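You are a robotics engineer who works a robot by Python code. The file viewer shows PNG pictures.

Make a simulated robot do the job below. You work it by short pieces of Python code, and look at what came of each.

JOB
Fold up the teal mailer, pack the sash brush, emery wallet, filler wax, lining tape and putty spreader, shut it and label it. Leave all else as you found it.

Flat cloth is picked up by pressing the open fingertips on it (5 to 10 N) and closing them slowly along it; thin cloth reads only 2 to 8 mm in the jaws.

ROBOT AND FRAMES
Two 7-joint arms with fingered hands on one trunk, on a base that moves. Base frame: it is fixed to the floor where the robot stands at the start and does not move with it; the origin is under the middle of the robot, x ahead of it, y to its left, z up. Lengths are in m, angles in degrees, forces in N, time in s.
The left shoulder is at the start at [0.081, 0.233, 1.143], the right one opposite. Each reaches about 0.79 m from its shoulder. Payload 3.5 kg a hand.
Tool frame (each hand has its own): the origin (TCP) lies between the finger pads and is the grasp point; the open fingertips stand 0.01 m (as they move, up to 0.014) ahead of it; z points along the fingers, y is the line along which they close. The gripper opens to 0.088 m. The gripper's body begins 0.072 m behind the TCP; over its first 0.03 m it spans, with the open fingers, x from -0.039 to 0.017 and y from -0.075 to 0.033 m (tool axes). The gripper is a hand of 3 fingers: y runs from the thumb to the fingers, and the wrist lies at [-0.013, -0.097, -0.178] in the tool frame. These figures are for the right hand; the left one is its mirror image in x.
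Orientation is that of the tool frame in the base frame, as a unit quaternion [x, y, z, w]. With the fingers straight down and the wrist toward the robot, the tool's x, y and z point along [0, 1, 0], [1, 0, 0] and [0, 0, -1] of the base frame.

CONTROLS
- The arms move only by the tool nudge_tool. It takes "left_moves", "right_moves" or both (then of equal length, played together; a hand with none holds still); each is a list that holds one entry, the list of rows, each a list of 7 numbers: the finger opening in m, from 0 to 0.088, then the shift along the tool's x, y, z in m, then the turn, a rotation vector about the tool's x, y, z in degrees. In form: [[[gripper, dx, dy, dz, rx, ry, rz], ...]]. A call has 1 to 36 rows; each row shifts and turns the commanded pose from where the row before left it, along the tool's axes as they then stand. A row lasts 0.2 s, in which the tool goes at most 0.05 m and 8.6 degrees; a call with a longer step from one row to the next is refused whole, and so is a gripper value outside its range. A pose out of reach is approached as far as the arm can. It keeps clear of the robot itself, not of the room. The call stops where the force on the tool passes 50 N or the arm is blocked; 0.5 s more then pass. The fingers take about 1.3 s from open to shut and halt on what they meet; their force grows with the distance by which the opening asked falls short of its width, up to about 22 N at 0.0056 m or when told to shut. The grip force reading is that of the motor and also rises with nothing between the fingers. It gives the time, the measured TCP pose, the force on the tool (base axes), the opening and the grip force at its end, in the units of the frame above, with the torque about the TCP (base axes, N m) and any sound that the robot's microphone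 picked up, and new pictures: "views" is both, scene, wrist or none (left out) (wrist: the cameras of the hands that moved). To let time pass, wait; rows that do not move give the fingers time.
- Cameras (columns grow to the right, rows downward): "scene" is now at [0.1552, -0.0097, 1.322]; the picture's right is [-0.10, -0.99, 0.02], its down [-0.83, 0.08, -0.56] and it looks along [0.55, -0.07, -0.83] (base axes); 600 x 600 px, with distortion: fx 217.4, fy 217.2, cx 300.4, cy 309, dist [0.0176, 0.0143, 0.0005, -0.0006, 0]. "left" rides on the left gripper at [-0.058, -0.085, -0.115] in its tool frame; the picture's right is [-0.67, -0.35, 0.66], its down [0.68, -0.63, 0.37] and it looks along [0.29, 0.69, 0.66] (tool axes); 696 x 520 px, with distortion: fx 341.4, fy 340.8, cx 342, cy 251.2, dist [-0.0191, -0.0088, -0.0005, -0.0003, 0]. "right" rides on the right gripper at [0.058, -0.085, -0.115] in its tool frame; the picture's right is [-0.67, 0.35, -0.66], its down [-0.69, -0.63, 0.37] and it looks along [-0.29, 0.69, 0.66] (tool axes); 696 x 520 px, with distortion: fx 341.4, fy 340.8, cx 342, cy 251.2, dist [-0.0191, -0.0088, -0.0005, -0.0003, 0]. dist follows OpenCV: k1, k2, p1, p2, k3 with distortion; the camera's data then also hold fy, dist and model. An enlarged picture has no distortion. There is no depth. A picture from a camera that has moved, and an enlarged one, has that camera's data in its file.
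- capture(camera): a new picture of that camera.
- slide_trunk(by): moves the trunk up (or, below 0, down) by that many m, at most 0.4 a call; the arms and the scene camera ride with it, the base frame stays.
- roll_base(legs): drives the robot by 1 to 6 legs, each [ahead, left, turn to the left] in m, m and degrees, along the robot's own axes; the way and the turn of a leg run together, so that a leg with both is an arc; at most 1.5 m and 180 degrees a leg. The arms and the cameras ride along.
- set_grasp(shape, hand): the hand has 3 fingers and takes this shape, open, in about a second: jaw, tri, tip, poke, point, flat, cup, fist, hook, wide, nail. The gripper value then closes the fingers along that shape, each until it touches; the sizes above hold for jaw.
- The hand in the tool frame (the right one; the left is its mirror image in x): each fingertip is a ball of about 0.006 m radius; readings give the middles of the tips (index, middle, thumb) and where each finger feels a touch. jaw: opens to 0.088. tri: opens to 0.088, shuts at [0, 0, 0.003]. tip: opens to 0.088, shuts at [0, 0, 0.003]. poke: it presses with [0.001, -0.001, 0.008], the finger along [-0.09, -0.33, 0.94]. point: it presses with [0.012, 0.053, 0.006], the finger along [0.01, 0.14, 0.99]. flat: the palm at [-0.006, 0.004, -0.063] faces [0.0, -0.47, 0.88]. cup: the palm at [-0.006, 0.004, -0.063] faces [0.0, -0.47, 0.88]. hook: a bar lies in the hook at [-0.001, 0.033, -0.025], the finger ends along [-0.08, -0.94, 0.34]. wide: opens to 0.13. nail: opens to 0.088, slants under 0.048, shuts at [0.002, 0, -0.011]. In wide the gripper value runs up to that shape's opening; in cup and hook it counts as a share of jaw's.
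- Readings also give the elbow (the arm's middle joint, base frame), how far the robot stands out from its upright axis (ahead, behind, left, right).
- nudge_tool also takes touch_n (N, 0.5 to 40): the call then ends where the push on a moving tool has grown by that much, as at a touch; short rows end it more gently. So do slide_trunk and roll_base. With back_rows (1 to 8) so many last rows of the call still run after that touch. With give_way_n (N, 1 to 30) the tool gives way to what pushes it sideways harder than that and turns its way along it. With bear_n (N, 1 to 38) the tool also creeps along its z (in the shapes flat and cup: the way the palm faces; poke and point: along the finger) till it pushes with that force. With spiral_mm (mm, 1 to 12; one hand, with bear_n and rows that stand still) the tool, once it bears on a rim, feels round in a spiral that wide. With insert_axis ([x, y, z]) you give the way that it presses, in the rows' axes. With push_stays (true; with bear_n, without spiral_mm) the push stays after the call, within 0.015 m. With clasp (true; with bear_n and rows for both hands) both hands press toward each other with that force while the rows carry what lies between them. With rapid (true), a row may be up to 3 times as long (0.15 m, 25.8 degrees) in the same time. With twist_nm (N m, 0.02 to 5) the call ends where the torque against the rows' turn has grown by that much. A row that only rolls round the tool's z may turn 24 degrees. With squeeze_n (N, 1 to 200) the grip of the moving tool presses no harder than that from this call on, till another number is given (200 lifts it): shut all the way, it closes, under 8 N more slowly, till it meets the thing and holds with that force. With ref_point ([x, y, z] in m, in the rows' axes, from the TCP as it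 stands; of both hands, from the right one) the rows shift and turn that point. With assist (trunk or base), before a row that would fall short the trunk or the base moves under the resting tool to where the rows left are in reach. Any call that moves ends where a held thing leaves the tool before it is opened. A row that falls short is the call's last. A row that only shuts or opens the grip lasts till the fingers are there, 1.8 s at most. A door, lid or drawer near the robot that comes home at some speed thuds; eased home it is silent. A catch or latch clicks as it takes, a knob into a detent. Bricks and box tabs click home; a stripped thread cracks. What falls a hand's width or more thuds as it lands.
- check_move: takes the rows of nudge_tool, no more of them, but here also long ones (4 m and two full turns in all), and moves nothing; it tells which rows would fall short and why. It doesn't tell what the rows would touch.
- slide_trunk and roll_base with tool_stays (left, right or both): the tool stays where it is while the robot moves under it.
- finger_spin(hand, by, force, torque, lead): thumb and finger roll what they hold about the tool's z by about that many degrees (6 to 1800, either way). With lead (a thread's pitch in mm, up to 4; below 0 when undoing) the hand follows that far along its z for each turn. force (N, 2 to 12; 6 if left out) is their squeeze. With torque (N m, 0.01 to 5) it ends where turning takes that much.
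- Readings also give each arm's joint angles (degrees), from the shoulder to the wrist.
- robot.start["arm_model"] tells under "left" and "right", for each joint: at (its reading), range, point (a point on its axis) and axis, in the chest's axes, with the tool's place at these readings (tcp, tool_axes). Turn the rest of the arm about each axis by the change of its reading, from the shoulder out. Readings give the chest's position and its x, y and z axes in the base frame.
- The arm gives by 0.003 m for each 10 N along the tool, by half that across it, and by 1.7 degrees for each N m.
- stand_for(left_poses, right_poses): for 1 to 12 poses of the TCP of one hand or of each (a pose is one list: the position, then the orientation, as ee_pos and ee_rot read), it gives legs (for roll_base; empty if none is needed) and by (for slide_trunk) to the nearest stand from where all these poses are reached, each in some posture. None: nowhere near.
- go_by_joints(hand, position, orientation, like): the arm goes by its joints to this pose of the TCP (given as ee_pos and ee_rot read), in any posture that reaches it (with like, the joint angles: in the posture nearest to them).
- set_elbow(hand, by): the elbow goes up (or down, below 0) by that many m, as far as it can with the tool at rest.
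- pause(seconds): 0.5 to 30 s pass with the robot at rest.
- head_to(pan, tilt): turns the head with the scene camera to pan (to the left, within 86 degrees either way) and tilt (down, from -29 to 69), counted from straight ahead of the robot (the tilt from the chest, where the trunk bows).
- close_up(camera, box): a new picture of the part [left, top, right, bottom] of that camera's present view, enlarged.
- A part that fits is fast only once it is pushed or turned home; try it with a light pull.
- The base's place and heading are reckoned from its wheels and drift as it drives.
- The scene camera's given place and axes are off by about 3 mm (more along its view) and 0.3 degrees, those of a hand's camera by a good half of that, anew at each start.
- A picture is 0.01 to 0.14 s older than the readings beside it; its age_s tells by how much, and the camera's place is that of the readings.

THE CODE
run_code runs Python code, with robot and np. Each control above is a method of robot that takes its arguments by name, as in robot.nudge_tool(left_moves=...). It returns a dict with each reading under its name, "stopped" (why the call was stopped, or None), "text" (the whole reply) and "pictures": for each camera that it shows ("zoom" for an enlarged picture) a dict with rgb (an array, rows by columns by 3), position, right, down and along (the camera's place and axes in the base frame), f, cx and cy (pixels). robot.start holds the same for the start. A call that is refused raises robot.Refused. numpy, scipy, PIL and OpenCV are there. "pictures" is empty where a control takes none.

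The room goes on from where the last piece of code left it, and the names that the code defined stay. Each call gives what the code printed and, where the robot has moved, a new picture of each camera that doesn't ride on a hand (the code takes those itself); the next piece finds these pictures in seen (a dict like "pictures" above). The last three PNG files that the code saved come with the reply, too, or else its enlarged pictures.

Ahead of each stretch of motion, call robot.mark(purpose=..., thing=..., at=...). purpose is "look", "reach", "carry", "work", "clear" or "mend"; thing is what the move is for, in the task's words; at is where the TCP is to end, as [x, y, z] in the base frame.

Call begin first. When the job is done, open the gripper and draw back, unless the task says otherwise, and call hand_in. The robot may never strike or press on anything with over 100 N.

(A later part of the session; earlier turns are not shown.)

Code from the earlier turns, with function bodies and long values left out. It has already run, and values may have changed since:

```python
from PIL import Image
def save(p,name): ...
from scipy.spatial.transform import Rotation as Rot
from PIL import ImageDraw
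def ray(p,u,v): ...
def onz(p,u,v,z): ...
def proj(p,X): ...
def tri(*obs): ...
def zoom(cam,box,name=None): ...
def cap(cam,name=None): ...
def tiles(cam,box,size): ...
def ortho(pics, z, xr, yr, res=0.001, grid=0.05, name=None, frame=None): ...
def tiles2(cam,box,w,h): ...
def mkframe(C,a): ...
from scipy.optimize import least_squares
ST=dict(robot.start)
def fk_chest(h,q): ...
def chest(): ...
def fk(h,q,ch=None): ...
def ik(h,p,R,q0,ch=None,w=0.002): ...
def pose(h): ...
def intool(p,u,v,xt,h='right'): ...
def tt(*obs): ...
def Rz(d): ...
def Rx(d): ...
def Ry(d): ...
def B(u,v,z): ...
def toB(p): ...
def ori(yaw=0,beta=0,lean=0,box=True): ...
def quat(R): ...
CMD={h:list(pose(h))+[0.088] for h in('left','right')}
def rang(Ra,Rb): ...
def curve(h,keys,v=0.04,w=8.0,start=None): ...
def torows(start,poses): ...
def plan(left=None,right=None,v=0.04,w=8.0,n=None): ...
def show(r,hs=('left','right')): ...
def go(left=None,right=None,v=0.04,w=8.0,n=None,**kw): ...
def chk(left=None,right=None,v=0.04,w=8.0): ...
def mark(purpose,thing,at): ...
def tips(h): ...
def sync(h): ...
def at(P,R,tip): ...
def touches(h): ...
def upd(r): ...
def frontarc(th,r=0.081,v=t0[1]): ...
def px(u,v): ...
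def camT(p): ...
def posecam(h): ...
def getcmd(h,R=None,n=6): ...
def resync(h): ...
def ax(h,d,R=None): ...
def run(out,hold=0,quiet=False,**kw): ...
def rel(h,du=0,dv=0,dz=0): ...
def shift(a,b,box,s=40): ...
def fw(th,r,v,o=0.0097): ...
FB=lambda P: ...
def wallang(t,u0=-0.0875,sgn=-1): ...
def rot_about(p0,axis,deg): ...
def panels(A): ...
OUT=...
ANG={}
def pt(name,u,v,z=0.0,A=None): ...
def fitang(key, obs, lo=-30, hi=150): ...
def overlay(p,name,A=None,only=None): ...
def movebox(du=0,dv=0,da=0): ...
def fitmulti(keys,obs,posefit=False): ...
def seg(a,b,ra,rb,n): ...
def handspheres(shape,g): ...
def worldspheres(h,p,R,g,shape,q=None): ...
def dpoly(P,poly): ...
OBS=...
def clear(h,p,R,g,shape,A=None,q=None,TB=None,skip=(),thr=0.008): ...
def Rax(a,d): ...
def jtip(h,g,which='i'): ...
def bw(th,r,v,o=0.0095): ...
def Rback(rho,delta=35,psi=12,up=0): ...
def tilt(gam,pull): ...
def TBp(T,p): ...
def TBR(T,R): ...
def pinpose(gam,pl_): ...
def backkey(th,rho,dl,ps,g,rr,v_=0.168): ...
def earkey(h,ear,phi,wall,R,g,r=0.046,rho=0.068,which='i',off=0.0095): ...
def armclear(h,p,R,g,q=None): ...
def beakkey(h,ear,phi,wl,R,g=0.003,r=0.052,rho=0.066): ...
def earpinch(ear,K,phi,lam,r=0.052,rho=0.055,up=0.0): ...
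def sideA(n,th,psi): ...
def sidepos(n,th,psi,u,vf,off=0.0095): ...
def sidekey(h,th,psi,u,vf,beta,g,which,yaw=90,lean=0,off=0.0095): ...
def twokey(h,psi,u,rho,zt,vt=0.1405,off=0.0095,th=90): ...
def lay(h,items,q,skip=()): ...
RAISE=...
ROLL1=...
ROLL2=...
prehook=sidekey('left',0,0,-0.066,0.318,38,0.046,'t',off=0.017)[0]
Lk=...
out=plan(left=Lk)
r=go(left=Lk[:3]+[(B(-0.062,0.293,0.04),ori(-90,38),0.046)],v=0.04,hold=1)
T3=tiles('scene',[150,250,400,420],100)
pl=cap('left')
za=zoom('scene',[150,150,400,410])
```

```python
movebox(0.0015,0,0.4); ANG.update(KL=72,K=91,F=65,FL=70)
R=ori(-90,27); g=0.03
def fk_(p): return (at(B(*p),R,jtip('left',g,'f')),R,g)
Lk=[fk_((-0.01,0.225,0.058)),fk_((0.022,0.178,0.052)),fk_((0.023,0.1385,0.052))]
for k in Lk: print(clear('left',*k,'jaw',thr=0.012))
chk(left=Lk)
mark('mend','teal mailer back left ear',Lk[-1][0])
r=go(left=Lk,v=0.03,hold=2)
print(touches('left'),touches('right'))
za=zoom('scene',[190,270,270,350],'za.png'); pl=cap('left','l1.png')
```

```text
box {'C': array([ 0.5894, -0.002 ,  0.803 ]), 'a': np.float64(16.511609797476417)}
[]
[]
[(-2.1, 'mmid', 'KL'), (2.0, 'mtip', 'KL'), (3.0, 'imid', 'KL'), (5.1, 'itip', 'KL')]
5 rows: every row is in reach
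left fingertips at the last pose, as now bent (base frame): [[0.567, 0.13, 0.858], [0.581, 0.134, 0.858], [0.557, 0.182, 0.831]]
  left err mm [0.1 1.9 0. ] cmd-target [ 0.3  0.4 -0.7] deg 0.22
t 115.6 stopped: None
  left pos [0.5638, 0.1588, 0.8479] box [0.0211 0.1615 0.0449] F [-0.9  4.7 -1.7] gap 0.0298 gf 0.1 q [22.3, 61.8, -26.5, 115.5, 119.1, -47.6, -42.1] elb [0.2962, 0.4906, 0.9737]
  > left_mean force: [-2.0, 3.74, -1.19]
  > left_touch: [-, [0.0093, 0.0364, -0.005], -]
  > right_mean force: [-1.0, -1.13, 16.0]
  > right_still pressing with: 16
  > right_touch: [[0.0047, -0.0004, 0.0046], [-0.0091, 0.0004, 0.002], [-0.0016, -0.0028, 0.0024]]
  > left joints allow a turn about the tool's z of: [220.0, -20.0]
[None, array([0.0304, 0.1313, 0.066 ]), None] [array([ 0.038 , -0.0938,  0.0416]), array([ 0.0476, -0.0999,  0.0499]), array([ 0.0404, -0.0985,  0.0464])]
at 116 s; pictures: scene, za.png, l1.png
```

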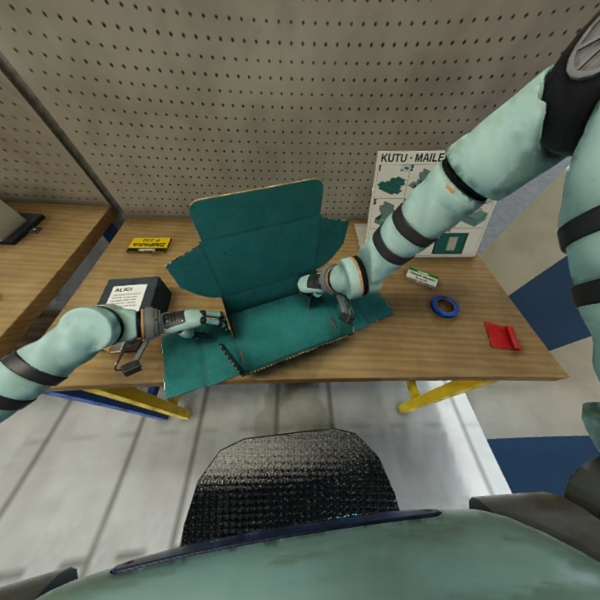

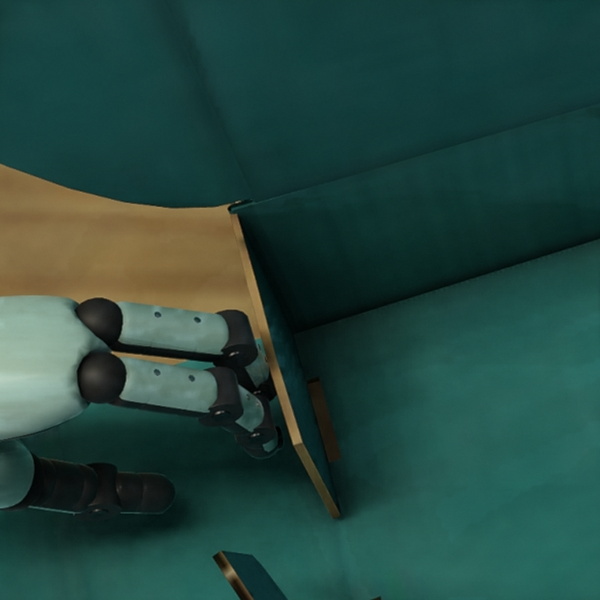

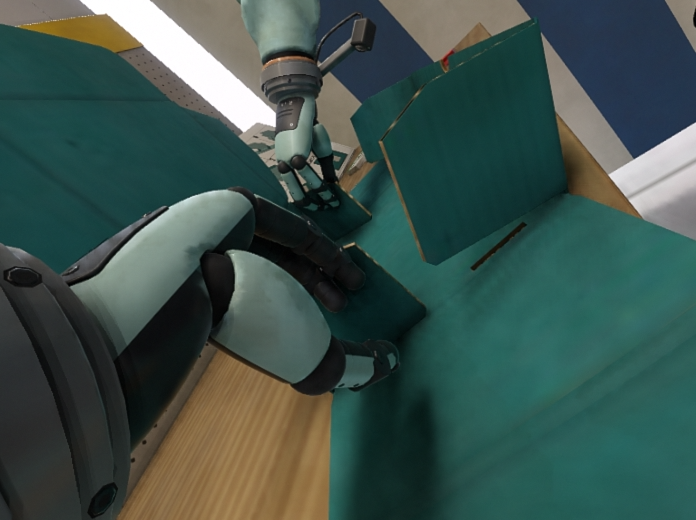

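```python
T3=tiles('scene',[150,250,400,420],100)
oS1=ortho(T3,0.803,(-0.14,0.2),(-0.33,0.33),res=0.0005,name='oS.png',frame=FB,grid=0.02)
print(toB(onz(za,339,518,0.8035)),toB(onz(pl,426,312,0.8035)),toB(onz(pl,473,268,0.803)),toB(onz(pl,526,225,0.803)))
```

```text
[0.0063 0.1306 0.0005] [0.0075 0.1285 0.0005] [-0.0275  0.1252  0.    ] [-0.0613  0.1273  0.    ]
at 116 s; pictures: oS.png
```

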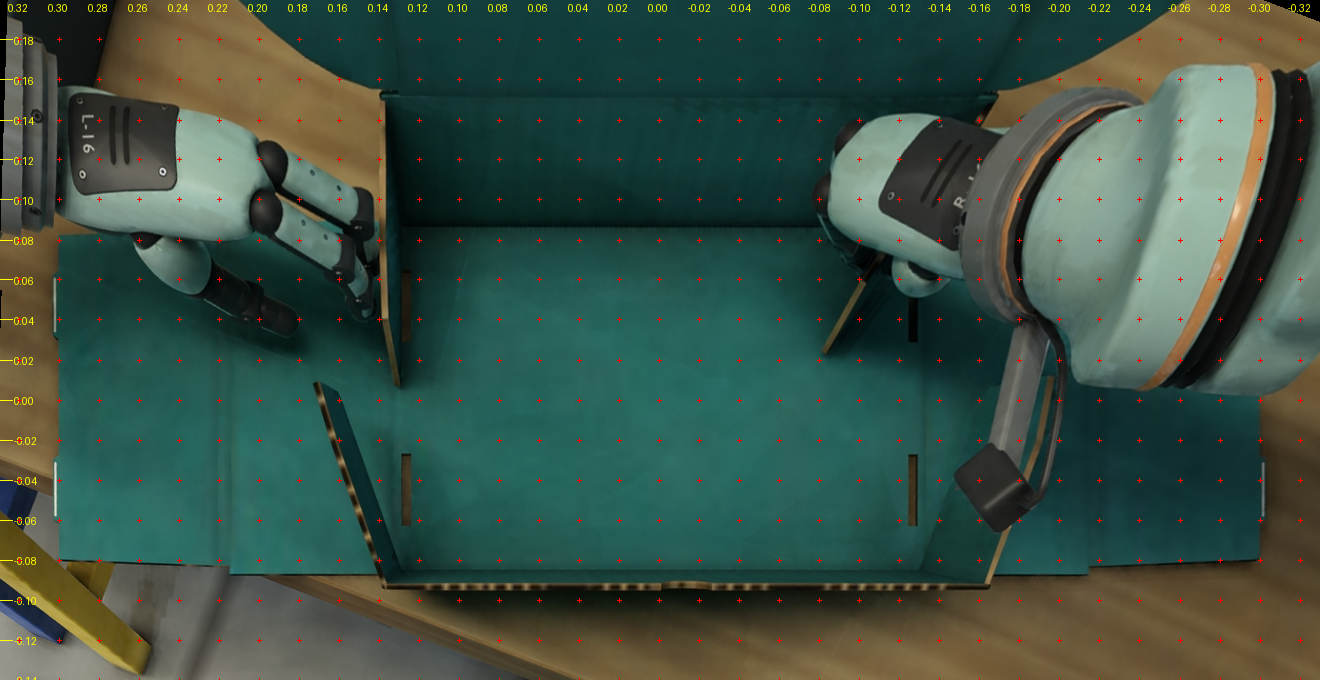

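```python
ANG['KL']=90
prehook=sidekey('left',0,0,-0.066,0.316,38,0.046,'t',off=0.017)[0]
hook=sidekey('left',0,0,-0.067,0.286,38,0.044,'t',off=0.0185)[0]
Lk=[fk_((0.0,0.19,0.056)),(B(-0.055,0.283,0.04),ori(-90,37),0.046),prehook,hook]
out=plan(left=Lk,v=0.03)
for p,R_,g_ in out['left']: print(toB(p),clear('left',p,R_,g_,'jaw',thr=0.004))
mark('reach','teal mailer left side wall',hook[0])
r=run(out)
print(toB(tips('left')),touches('left'))
pl=cap('left'); overlay(pl,'l1.png'); za=zoom('scene',[140,270,280,410]); overlay(za,'za.png')
```

```text
[0.0111 0.1852 0.0475] []
[-0.0009  0.2092  0.0489] []
[-0.0165  0.2337  0.0482] []
[-0.0347  0.2584  0.0459] []
[-0.0505  0.2779  0.042 ] []
[-0.0609  0.2891  0.0262] []
[-0.066   0.2938  0.0018] []
[-0.067   0.2649 -0.    ] [(-3.4, 'tmid', 'IL')]
  left err mm [ 0.8 -1.2  0.1] cmd-target [-0.4  0.1 -0.5] deg 0.29
t 118.5 stopped: None
  left pos [0.451, 0.232, 0.8031] box [-0.0662  0.2637  0.0001] F [ 0.3 -0.3  0.9] gap 0.0437 gf 0.0 q [-13.8, 56.0, -4.8, 115.8, 144.5, -60.6, -76.0] elb [0.1426, 0.4891, 0.9592]
  > right_still pressing with: 16
  > right_touch: [[0.0051, 0.0001, 0.0036], [-0.009, -0.0001, 0.0024], [-0.001, -0.0036, 0.0026]]
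  > left joints allow a turn about the tool's z of: [190.0, -90.0]
[[-0.0708  0.2394  0.0153]
 [-0.0572  0.2401  0.016 ]
 [-0.0662  0.285  -0.0183]] []
at 118 s; pictures: scene, l1.png, za.png
```

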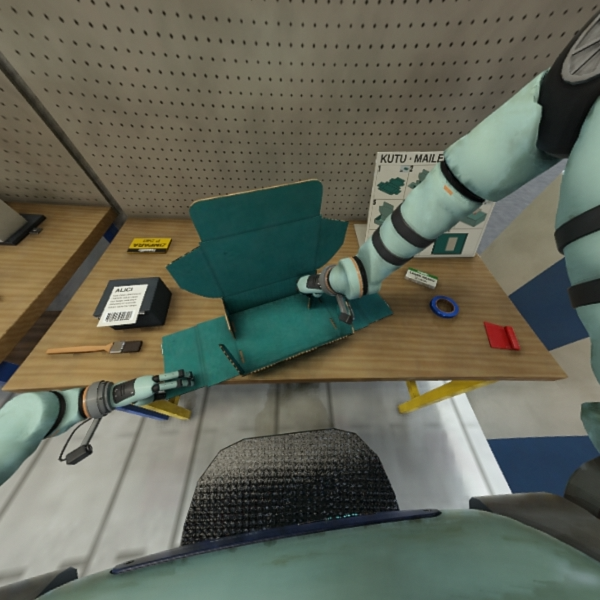

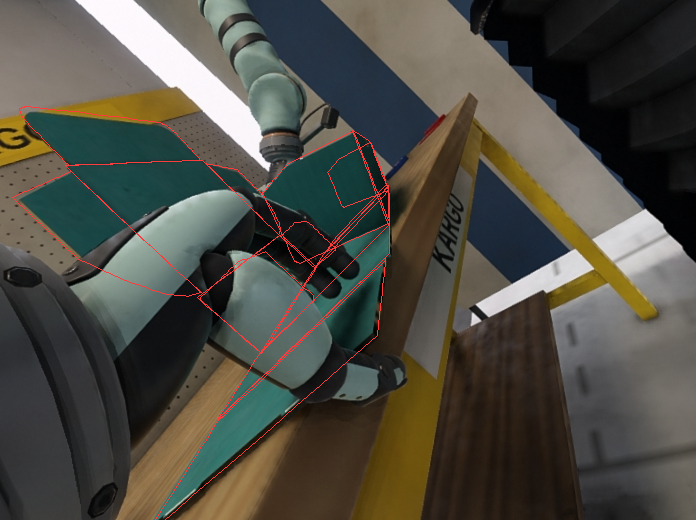

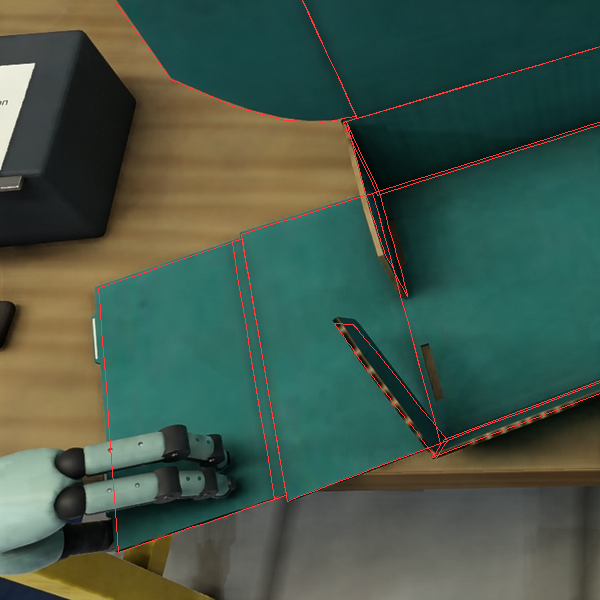

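```python
ps=cap('scene'); pl=cap('left'); pr=cap('right')
overlay(ps,'s.png'); overlay(pl,'l.png'); overlay(pr,'r.png')
```

```text
at 118 s; pictures: s.png, l.png, r.png
```

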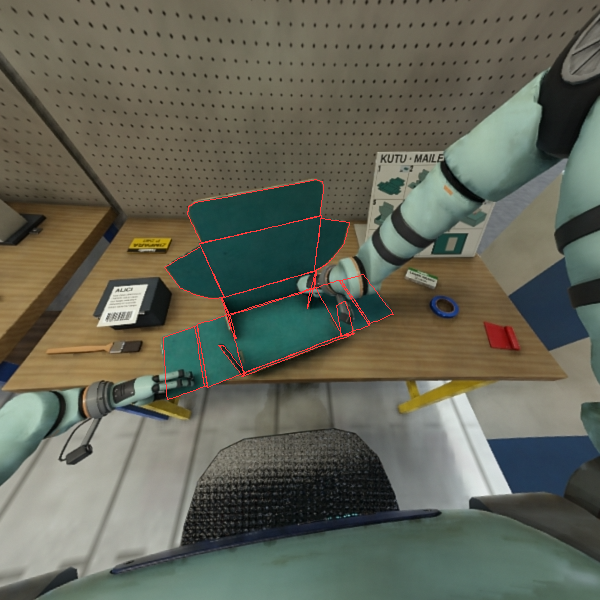

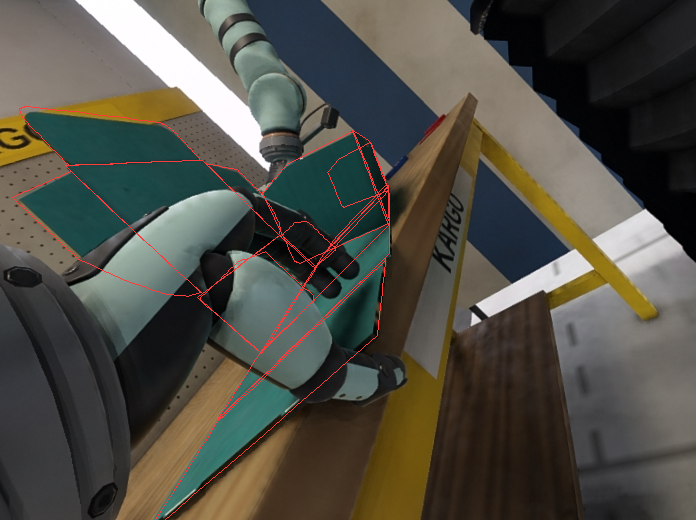

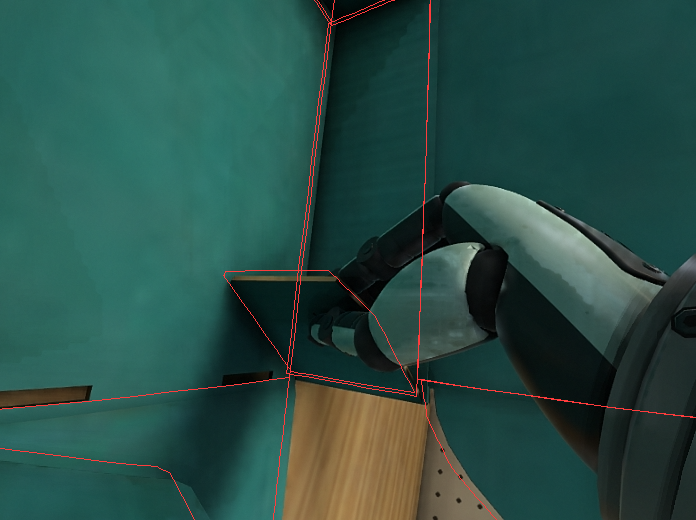

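```python
print(OUT['FL'],OUT['IL'],OUT['WL'],OUT['tuck'],sep='\n')
RAISE=[sidekey('left',th,0,u,vf,b,g,'t',off=o) for th,u,vf,b,g,o in [(10,-.066,.285,38,.036,.013),(25,-.058,.284,36,.034,.011),(42,-.046,.283,35,.032,.0095),(58,-.034,.283,34,.03,.0095),(74,-.024,.283,33,.03,.0095),(90,-.018,.283,32,.028,.0095)]]
mark('work','teal mailer: left side wall',RAISE[-1][0][0])
r=go(left=[k for k,A in RAISE[:4]],v=0.028)
print(touches('left'))
ANG.update(RAISE[3][1]); 
ps=cap('scene'); pl=cap('left'); pz=zoom('scene',[150,200,370,420])
overlay(pz,'s.png'); overlay(pl,'l.png'); save(cap('right'),'r.png')
```

```text
[(-0.0895, 0.13), (-0.0895, 0.209), (-0.093, 0.212), (-0.15, 0.212), (-0.162, 0.187), (-0.166, 0.13)]
[(-0.084, 0.221), (-0.081, 0.299), (0.081, 0.299), (0.084, 0.221)]
[(0.17, 0.122), (0.174, 0.139), (0.186, 0.157), (0.21, 0.176), (0.243, 0.194), (0.307, 0.194), (0.331, 0.122)]
[(0.338, -0.118), (0.338, 0.118), (0.398, 0.118), (0.409, 0.113), (0.414, 0.102), (0.414, -0.102), (0.409, -0.113), (0.398, -0.118)]
  left err mm [-1.3 -1.4 -0.1] cmd-target [-0.1 -1.3  0.3] deg 0.33
t 120.1 stopped: None
  left pos [0.4984, 0.1809, 0.938] box [-0.0353  0.2012  0.135 ] F [-0.5  1.8 -1. ] gap 0.0343 gf 0.1 q [4.3, 75.6, -6.1, 131.2, 137.5, -42.4, -49.4] elb [0.2272, 0.5287, 1.0381]
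  > left_touch: [-, -, [0.0005, -0.023, 0.0044]]
  > right_still pressing with: 16
  > right_touch: [[0.0047, 0.0002, 0.0031], [-0.0096, 0.0, 0.0027], [-0.0016, -0.0027, 0.0014]]
  > left joints allow a turn about the tool's z of: [190.0, -30.0]
[None, None, array([-0.0347,  0.2179,  0.1185])]
at 121 s; pictures: scene, s.png, l.png, r.png
```

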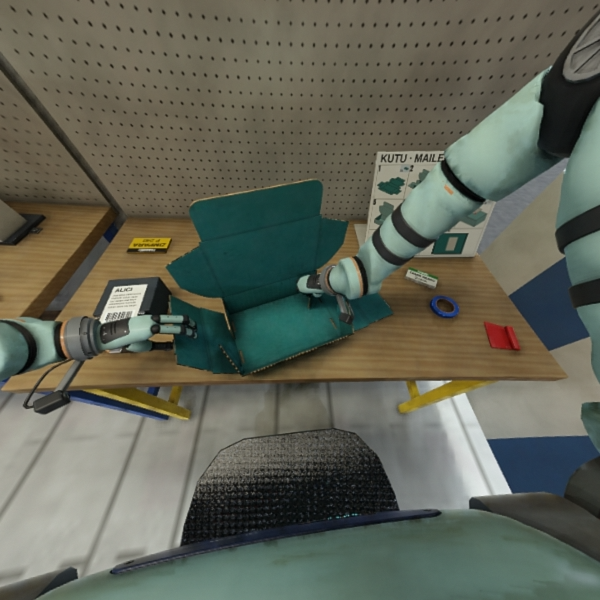

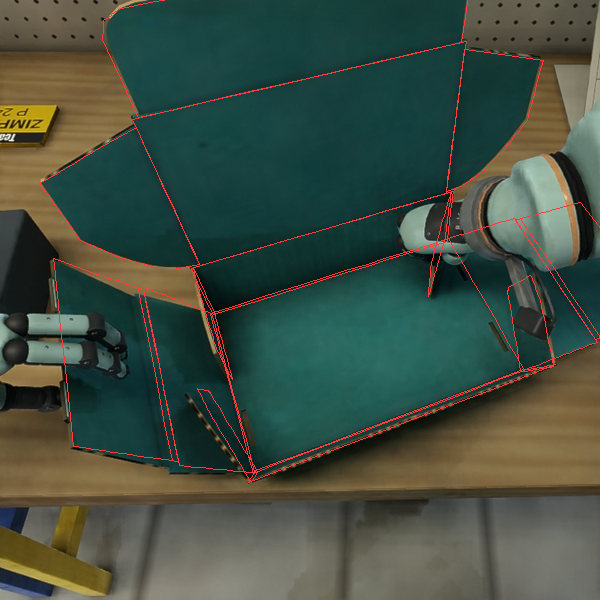

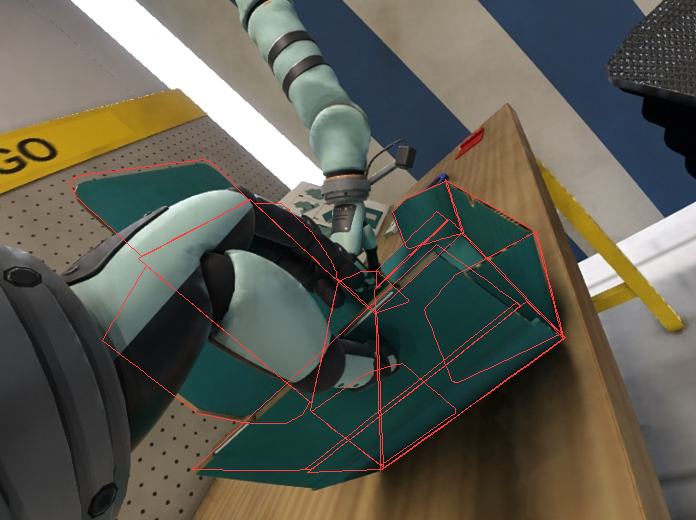

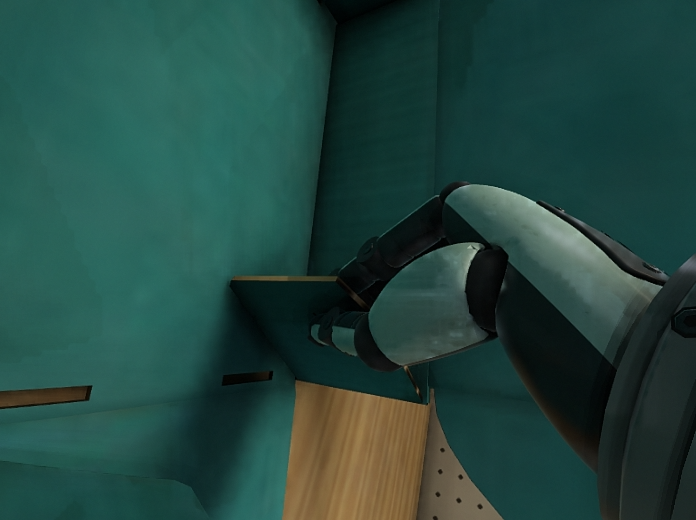

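```python
r=go(left=[k for k,A in RAISE[4:]],v=0.028)
print(touches('left'))
ANG.update(RAISE[5][1]); 
ps=cap('scene'); pl=cap('left'); pz=zoom('scene',[170,220,330,380])
save(pz,'s.png'); overlay(pl,'l.png'); overlay(pz,'r.png')
```

```text
left err mm [ 1.1  3.3 -1.1] cmd-target [-0.3  0.3  0.3] deg 0.27
t 121.7 stopped: None
  left pos [0.5369, 0.1157, 0.963] box [-0.0169  0.1278  0.16  ] F [-1.6 10.8  0.5] gap 0.0348 gf 0.2 q [34.9, 75.3, -30.4, 131.5, 116.7, -34.0, -25.1] elb [0.3214, 0.5109, 1.0558]
  > left_touch: [-, -, [-0.0017, -0.0263, 0.0037]]
  > right_still pressing with: 16
  > right_touch: [[0.0065, -0.0018, 0.0038], [-0.0095, -0.0016, 0.0007], [-0.0046, -0.0046, 0.0022]]
  > left joints allow a turn about the tool's z of: [230.0, -10.0]
[None, None, array([-0.0185,  0.1482,  0.143 ])]
at 122 s; pictures: scene, s.png, l.png, r.png
```

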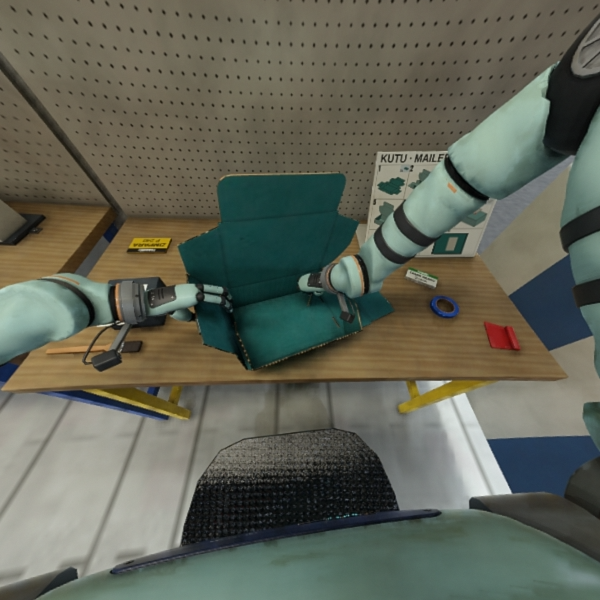

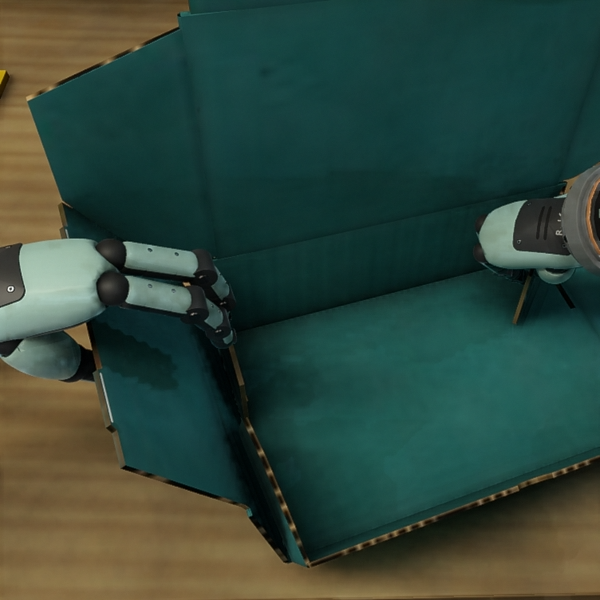

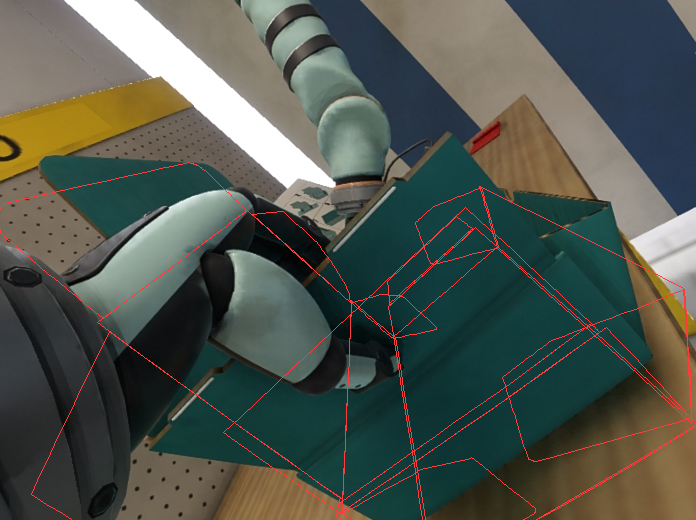

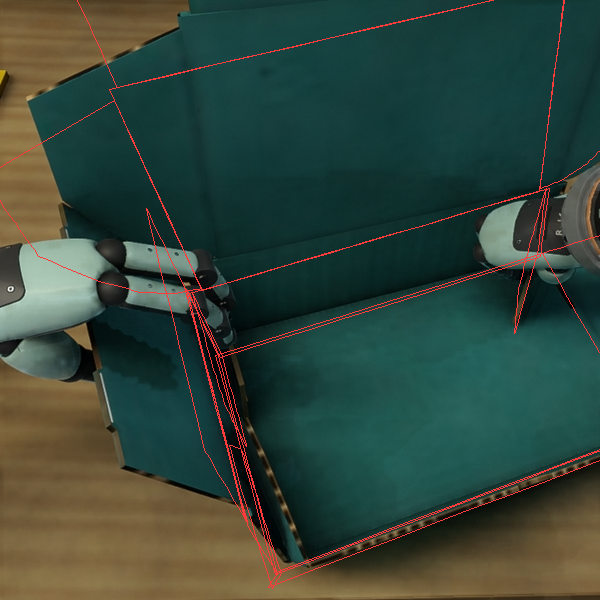

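```python
pz=zoom('scene',[165,235,265,335],'s.png'); pz2=zoom('left',[100,300,400,520],'l.png'); pr=cap('right','r.png')
```

```text
at 122 s; pictures: s.png, l.png, r.png
```

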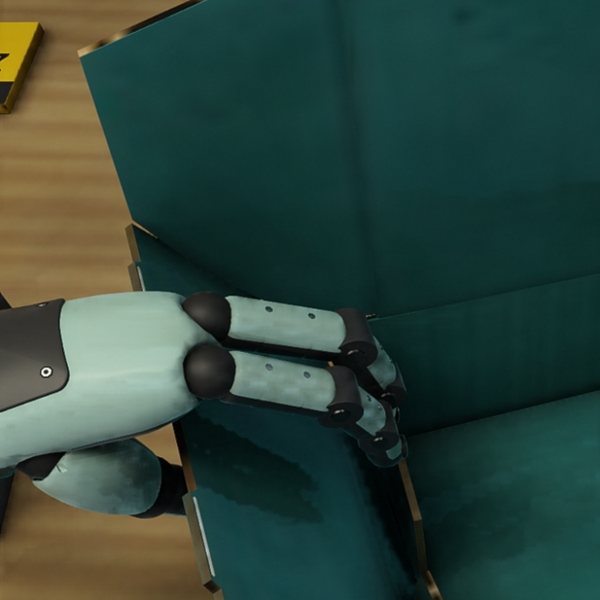

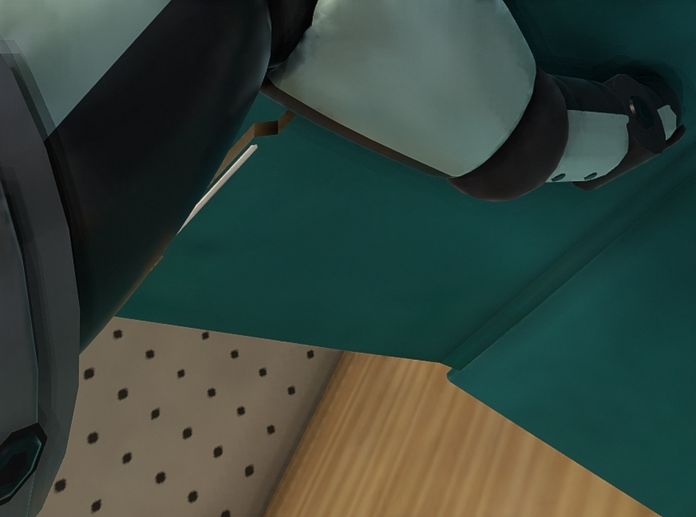

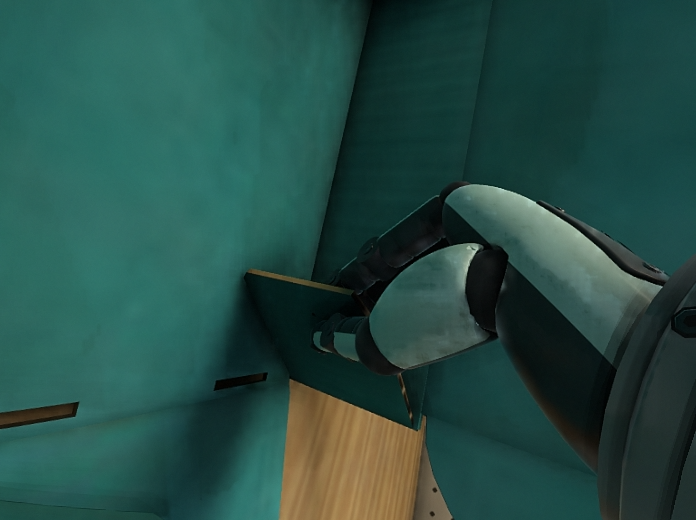

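```python
print(OUT)
Z1=zoom('scene',[160,160,400,400]); Image.fromarray(Z1['rgb']).resize((1200,1200),Image.LANCZOS).save('s.png')
pl=cap('left','l.png'); pr=cap('right')
print(pose('right'),toB(pose('right')[0]),ST['right_wrist_force'],toB(CMD['right'][0]))
```

```text
{'base': [(-0.0875, -0.1325), (-0.0875, 0.1325), (0.0875, 0.1325), (0.0875, -0.1325)], 'F': [(-0.0875, -0.13), (-0.0875, 0.13), (-0.168, 0.13), (-0.168, -0.13)], 'K': [(0.0875, -0.13), (0.0875, 0.13), (0.168, 0.13), (0.168, -0.13)], 'lid': [(0.168, -0.122), (0.168, 0.122), (0.338, 0.122), (0.338, -0.122)], 'tuck': [(0.338, -0.118), (0.338, 0.118), (0.398, 0.118), (0.409, 0.113), (0.414, 0.102), (0.414, -0.102), (0.409, -0.113), (0.398, -0.118)], 'FL': [(-0.0895, 0.13), (-0.0895, 0.209), (-0.093, 0.212), (-0.15, 0.212), (-0.162, 0.187), (-0.166, 0.13)], 'KL': [(0.0895, 0.13), (0.0895, 0.209), (0.093, 0.212), (0.15, 0.212), (0.162, 0.187), (0.166, 0.13)], 'WL': [(0.17, 0.122), (0.174, 0.139), (0.186, 0.157), (0.21, 0.176), (0.243, 0.194), (0.307, 0.194), (0.331, 0.122)], 'OL': [(-0.0875, 0.1325), (-0.0875, 0.215), (0.0875, 0.215), (0.0875, 0.1325)], 'ML': [(-0.084, 0.215), (-0.084, 0.221), (0.084, 0.221), (0.084, 0.215)], 'IL': [(-0.084, 0.221), (-0.081, 0.299), (0.081, 0.299), (0.084, 0.221)], 'FR': [(-0.0895, -0.13), (-0.0895, -0.209), (-0.093, -0.212), (-0.15, -0.212), (-0.162, -0.187), (-0.166, -0.13)], 'KR': [(0.0895, -0.13), (0.0895, -0.209), (0.093, -0.212), (0.15, -0.212), (0.162, -0.187), (0.166, -0.13)], 'WR': [(0.17, -0.122), (0.174, -0.139), (0.186, -0.157), (0.21, -0.176), (0.243, -0.194), (0.307, -0.194), (0.331, -0.122)], 'OR': [(-0.0875, -0.1325), (-0.0875, -0.215), (0.0875, -0.215), (0.0875, -0.1325)], 'MR': [(-0.084, -0.215), (-0.084, -0.221), (0.084, -0.221), (0.084, -0.215)], 'IR': [(-0.084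, -0.221), (-0.081, -0.299), (0.081, -0.299), (0.084, -0.221)]}
(array([ 0.6573, -0.0833,  0.8518]), array([[-0.8428,  0.354 ,  0.4053],
       [ 0.3172,  0.9352, -0.1572],
       [-0.4347, -0.0039, -0.9006]])) [ 0.042  -0.0972  0.0488] [5.1, -8.0, 18.8] [ 0.0408 -0.0966  0.0444]
at 122 s; pictures: s.png, l.png
```

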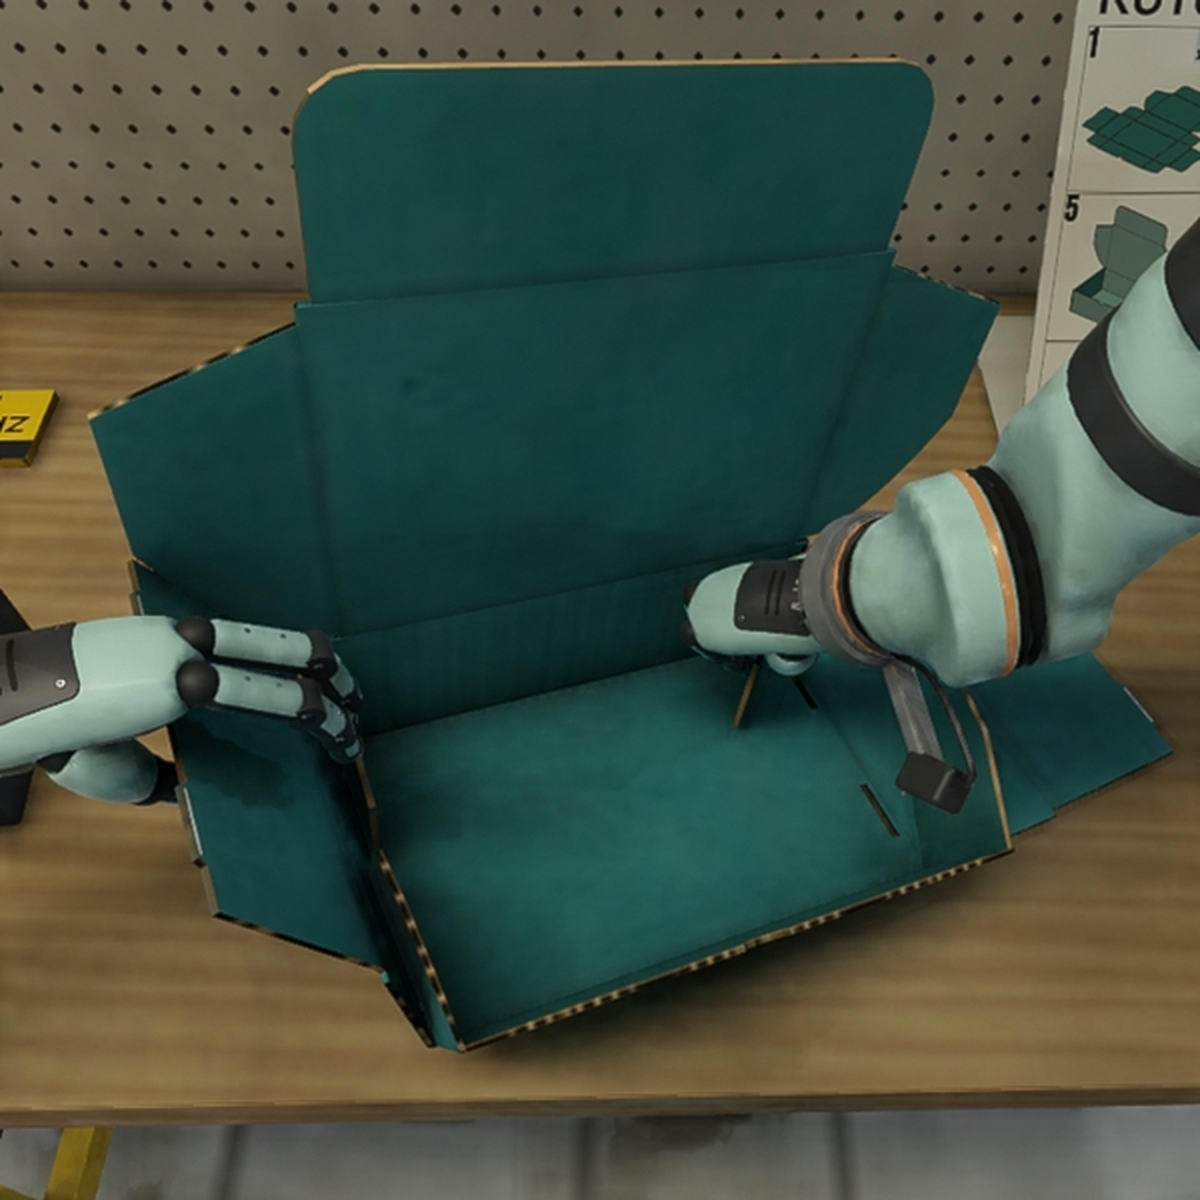

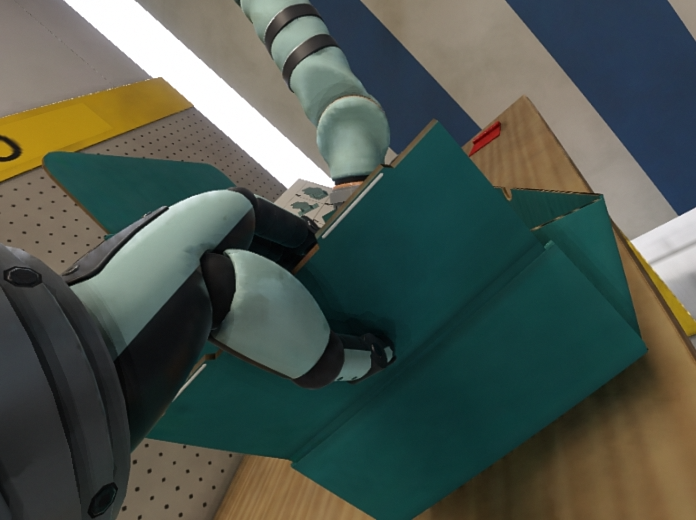

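```python
def fit6(keys,obs,free=(0,1,2,3,4,5),A0=None,tie=None,x0=None,verbose=True):
    a0=dict(ANG if A0 is None else A0)
    def mk(x):
        A=dict(a0); A.update(dict(zip(keys,x[:len(keys)])))
        if tie: tie(A)
        d=np.zeros(6); d[list(free)]=x[len(keys):]
        TB=np.eye(4); TB[:3,:3]=Rot.from_rotvec(np.radians(d[3:])).as_matrix(); TB[:3,3]=d[:3]/1000
        return A,TB,d
    def f(x):
        A,TB,d=mk(x); e=[]
        for o in obs:
            P=B(*(TB[:3,:3]@pt(o[3],o[4],o[5],o[6] if len(o)>6 else 0,A)+TB[:3,3]))
            e.append((proj(o[0],P)[0]-[o[1],o[2]])*np.linalg.norm(P-o[0]['position'])/o[0]['f']*1000)
        return np.concatenate(e)
    s=least_squares(f,[float(a0.get(k,0.0)) for k in keys]+[0.]*len(free),loss='soft_l1',f_scale=2)
    A,TB,d=mk(s.x)
    if verbose: print({k:round(float(A[k]),1) for k in keys},'pose mm/deg',np.round(d,1),'\nres',np.round(f(s.x).reshape(-1,2),1).tolist())
    return A,TB
def tieMI(A):
    for n in 'LR': A['M'+n]=A.get('I'+n,0)
def overlayT(p,name,A,TB,scale=1):
    I=Image.fromarray(p['rgb']).copy()
    if scale!=1: I=I.resize((I.width*scale,I.height*scale),Image.LANCZOS)
    D=ImageDraw.Draw(I); T=panels(A)
    for k,o in OUT.items():
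        P=np.array([B(*(TB@T[k]@np.array([u,v,0,1]))[:3]) for u,v in o+o[:1]])
        P=np.concatenate([np.linspace(a,b,12) for a,b in zip(P[:-1],P[1:])])
        Q=P-np.array(p['position']); c=Q@np.array(p['along'])/np.linalg.norm(Q,axis=1)
        U=(proj(p,P)+0.5)*scale-0.5
        for i in range(len(P)-1):
            if c[i]>0.45 and c[i+1]>0.45: D.line([tuple(U[i]),tuple(U[i+1])],fill=(255,60,60),width=1)
    I.save(name)
z=lambda x,y,*a:(Z1,x/2,y/2)+a
obs=[z(91,420,'WL',.307,.194),z(297,306,'lid',.338,.122),z(894,251,'lid',.338,-.122),z(998,304,'WR',.307,-.194),z(950,418,'WR',.243,-.194),
 z(218,913,'IL',-.081,.299),z(137,560,'IL',.081,.299),z(384,983,'OL',-.0875,.215),z(465,1045,'F',-.168,.13),z(1012,848,'F',-.168,-.13),
 z(1171,751,'IR',-.081,-.299),z(1056,815,'OR',-.0875,-.215),z(738,727,'KR',.0895,-.212),z(898,835,'base',-.064,-.127),z(864,785,'base',-.028,-.127),z(383,851,'FL',-.15,.212),
 (pl,437,120,'IL',-.081,.299,-.003),(pl,553,240,'OL',-.0875,.215,-.003),(pl,648,351,'base',-.0875,.1325,-.003),(pl,603,195,'F',-.168,.13,-.0015),(pl,291,464,'OL',.0875,.215,-.003)]
A0=dict(ANG,OL=70,IL=2,ML=2)
A1,TB1=fit6(['F','FL','K','lid','WL','WR','OL','IL','OR','KR'],obs,A0=A0,tie=tieMI)
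overlayT(Z1,'s.png',A1,TB1,2); overlayT(pl,'l.png',A1,TB1); overlayT(pr,'r.png',A1,TB1)
for nm,a in dict(FLc=('base',-.0875,.1325),KLc=('base',.0875,.1325),FRc=('base',-.0875,-.1325),KRc=('base',.0875,-.1325),ILk=('IL',.081,.299),W1=('WL',.243,.194),W2=('WL',.21,.176)).items(): print(nm,TB1[:3,:3]@pt(*a,0,A1)+TB1[:3,3],pt(*a,0,A1))
```

```text
{'F': 65.4, 'FL': 84.5, 'K': 87.1, 'lid': 6.4, 'WL': 5.5, 'WR': 3.0, 'OL': 79.4, 'IL': -12.8, 'OR': 9.0, 'KR': 131.4} pose mm/deg [-3.9 -8.6 20.4  9.4  0.3  2.5] 
res [[0.8, -0.3], [0.9, -0.5], [-0.4, 0.0], [1.6, 0.6], [-0.0, -2.1], [0.7, -1.5], [-1.2, -1.0], [3.7, -3.6], [-1.0, -0.6], [0.1, -1.0], [0.3, 0.7], [0.4, -0.9], [-0.1, 0.3], [-0.6, 0.4], [-0.2, -0.7], [-0.3, -0.8], [2.5, -0.1], [0.9, 0.3], [4.5, -0.1], [1.7, -1.3], [0.1, 2.8]]
FLc [-0.0971  0.1181  0.0423] [-0.0875  0.1325  0.    ]
KLc [0.0778 0.1259 0.0419] [0.0875 0.1325 0.    ]
FRc [-0.0855 -0.1431 -0.0011] [-0.0875 -0.1325  0.    ]
KRc [ 0.0893 -0.1352 -0.0015] [ 0.0875 -0.1325  0.    ]
ILk [0.07   0.1626 0.1991] [0.081  0.1947 0.149 ]
W1 [0.0678 0.1606 0.2031] [0.0787 0.1935 0.1533]
W2 [0.072  0.1485 0.1677] [0.0824 0.1756 0.1204]
at 122 s; pictures: s.png, l.png, r.png
```

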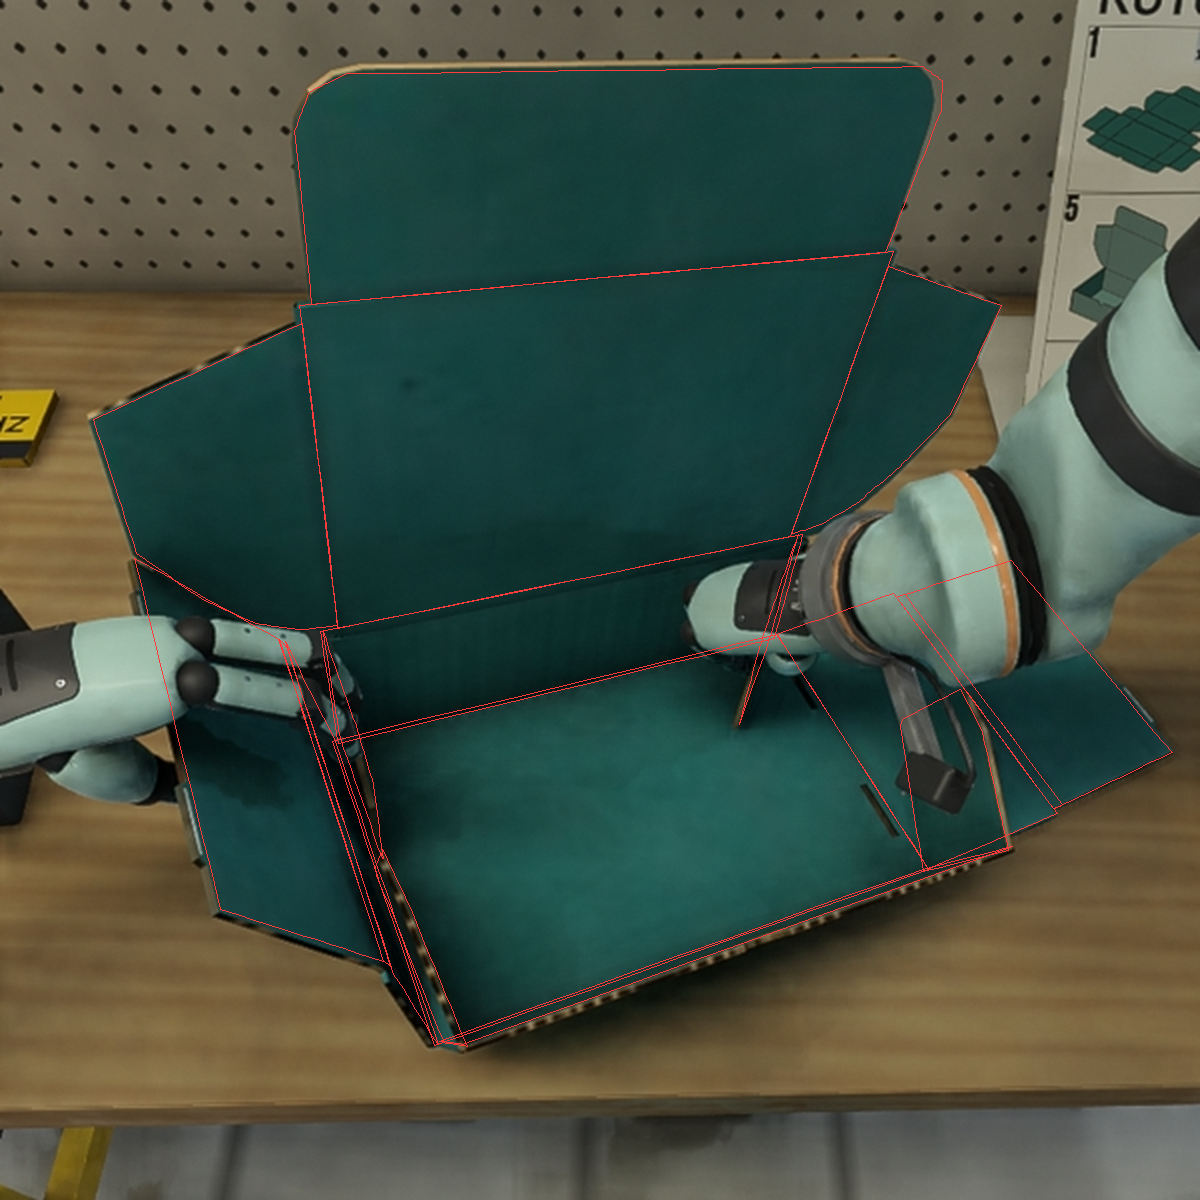

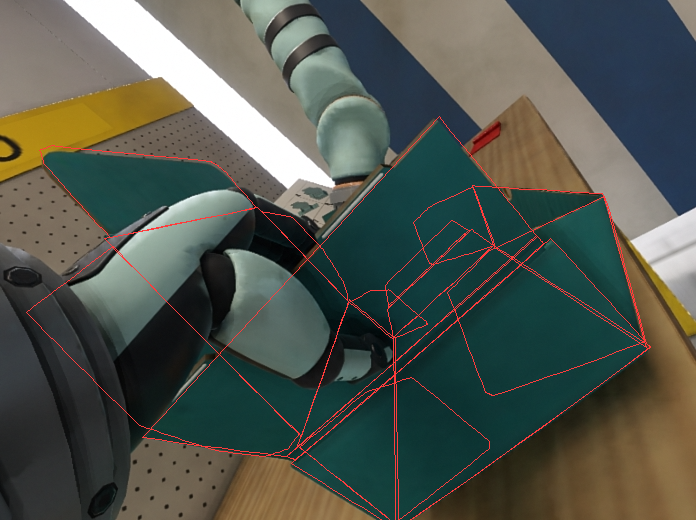

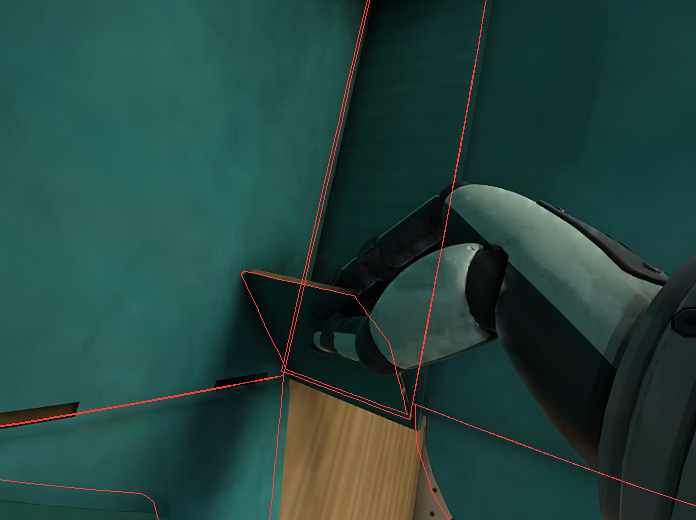

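```python
k56=sidekey('left',56,0,-.034,.280,34,.03,'t')[0]; k72=sidekey('left',73,0,-.025,.280,33,.03,'t')[0]
mark('mend','teal mailer: left side wall caught on the lid wing',k56[0])
r=go(left=[k72,k56],v=0.022,hold=1)
print(touches('left'),r['right_wrist_force'])
Z1=zoom('scene',[160,160,400,400]); Image.fromarray(Z1['rgb']).resize((1200,1200),Image.LANCZOS).save('s.png')
pl=cap('left','l.png'); pr=cap('right','r.png')
```

```text
left err mm [ 2.   0.2 -0.6] cmd-target [-0.1  0.7  0. ] deg 0.24
t 124.0 stopped: None
  left pos [0.5004, 0.1858, 0.9319] box [-0.032   0.2054  0.1289] F [-0.2 -0.1  1.1] gap 0.031 gf 0.1 q [3.3, 76.0, -6.4, 130.7, 139.4, -41.9, -52.3] elb [0.2271, 0.5323, 1.0405]
  > right_still pressing with: 16
  > right_touch: [[0.0047, -0.0011, 0.0027], [-0.0098, -0.0017, 0.0007], [-0.0038, -0.004, 0.002]]
  > left joints allow a turn about the tool's z of: [190.0, -30.0]
[] [-0.7, -2.1, 15.6]
at 124 s; pictures: scene, s.png, l.png, r.png
```

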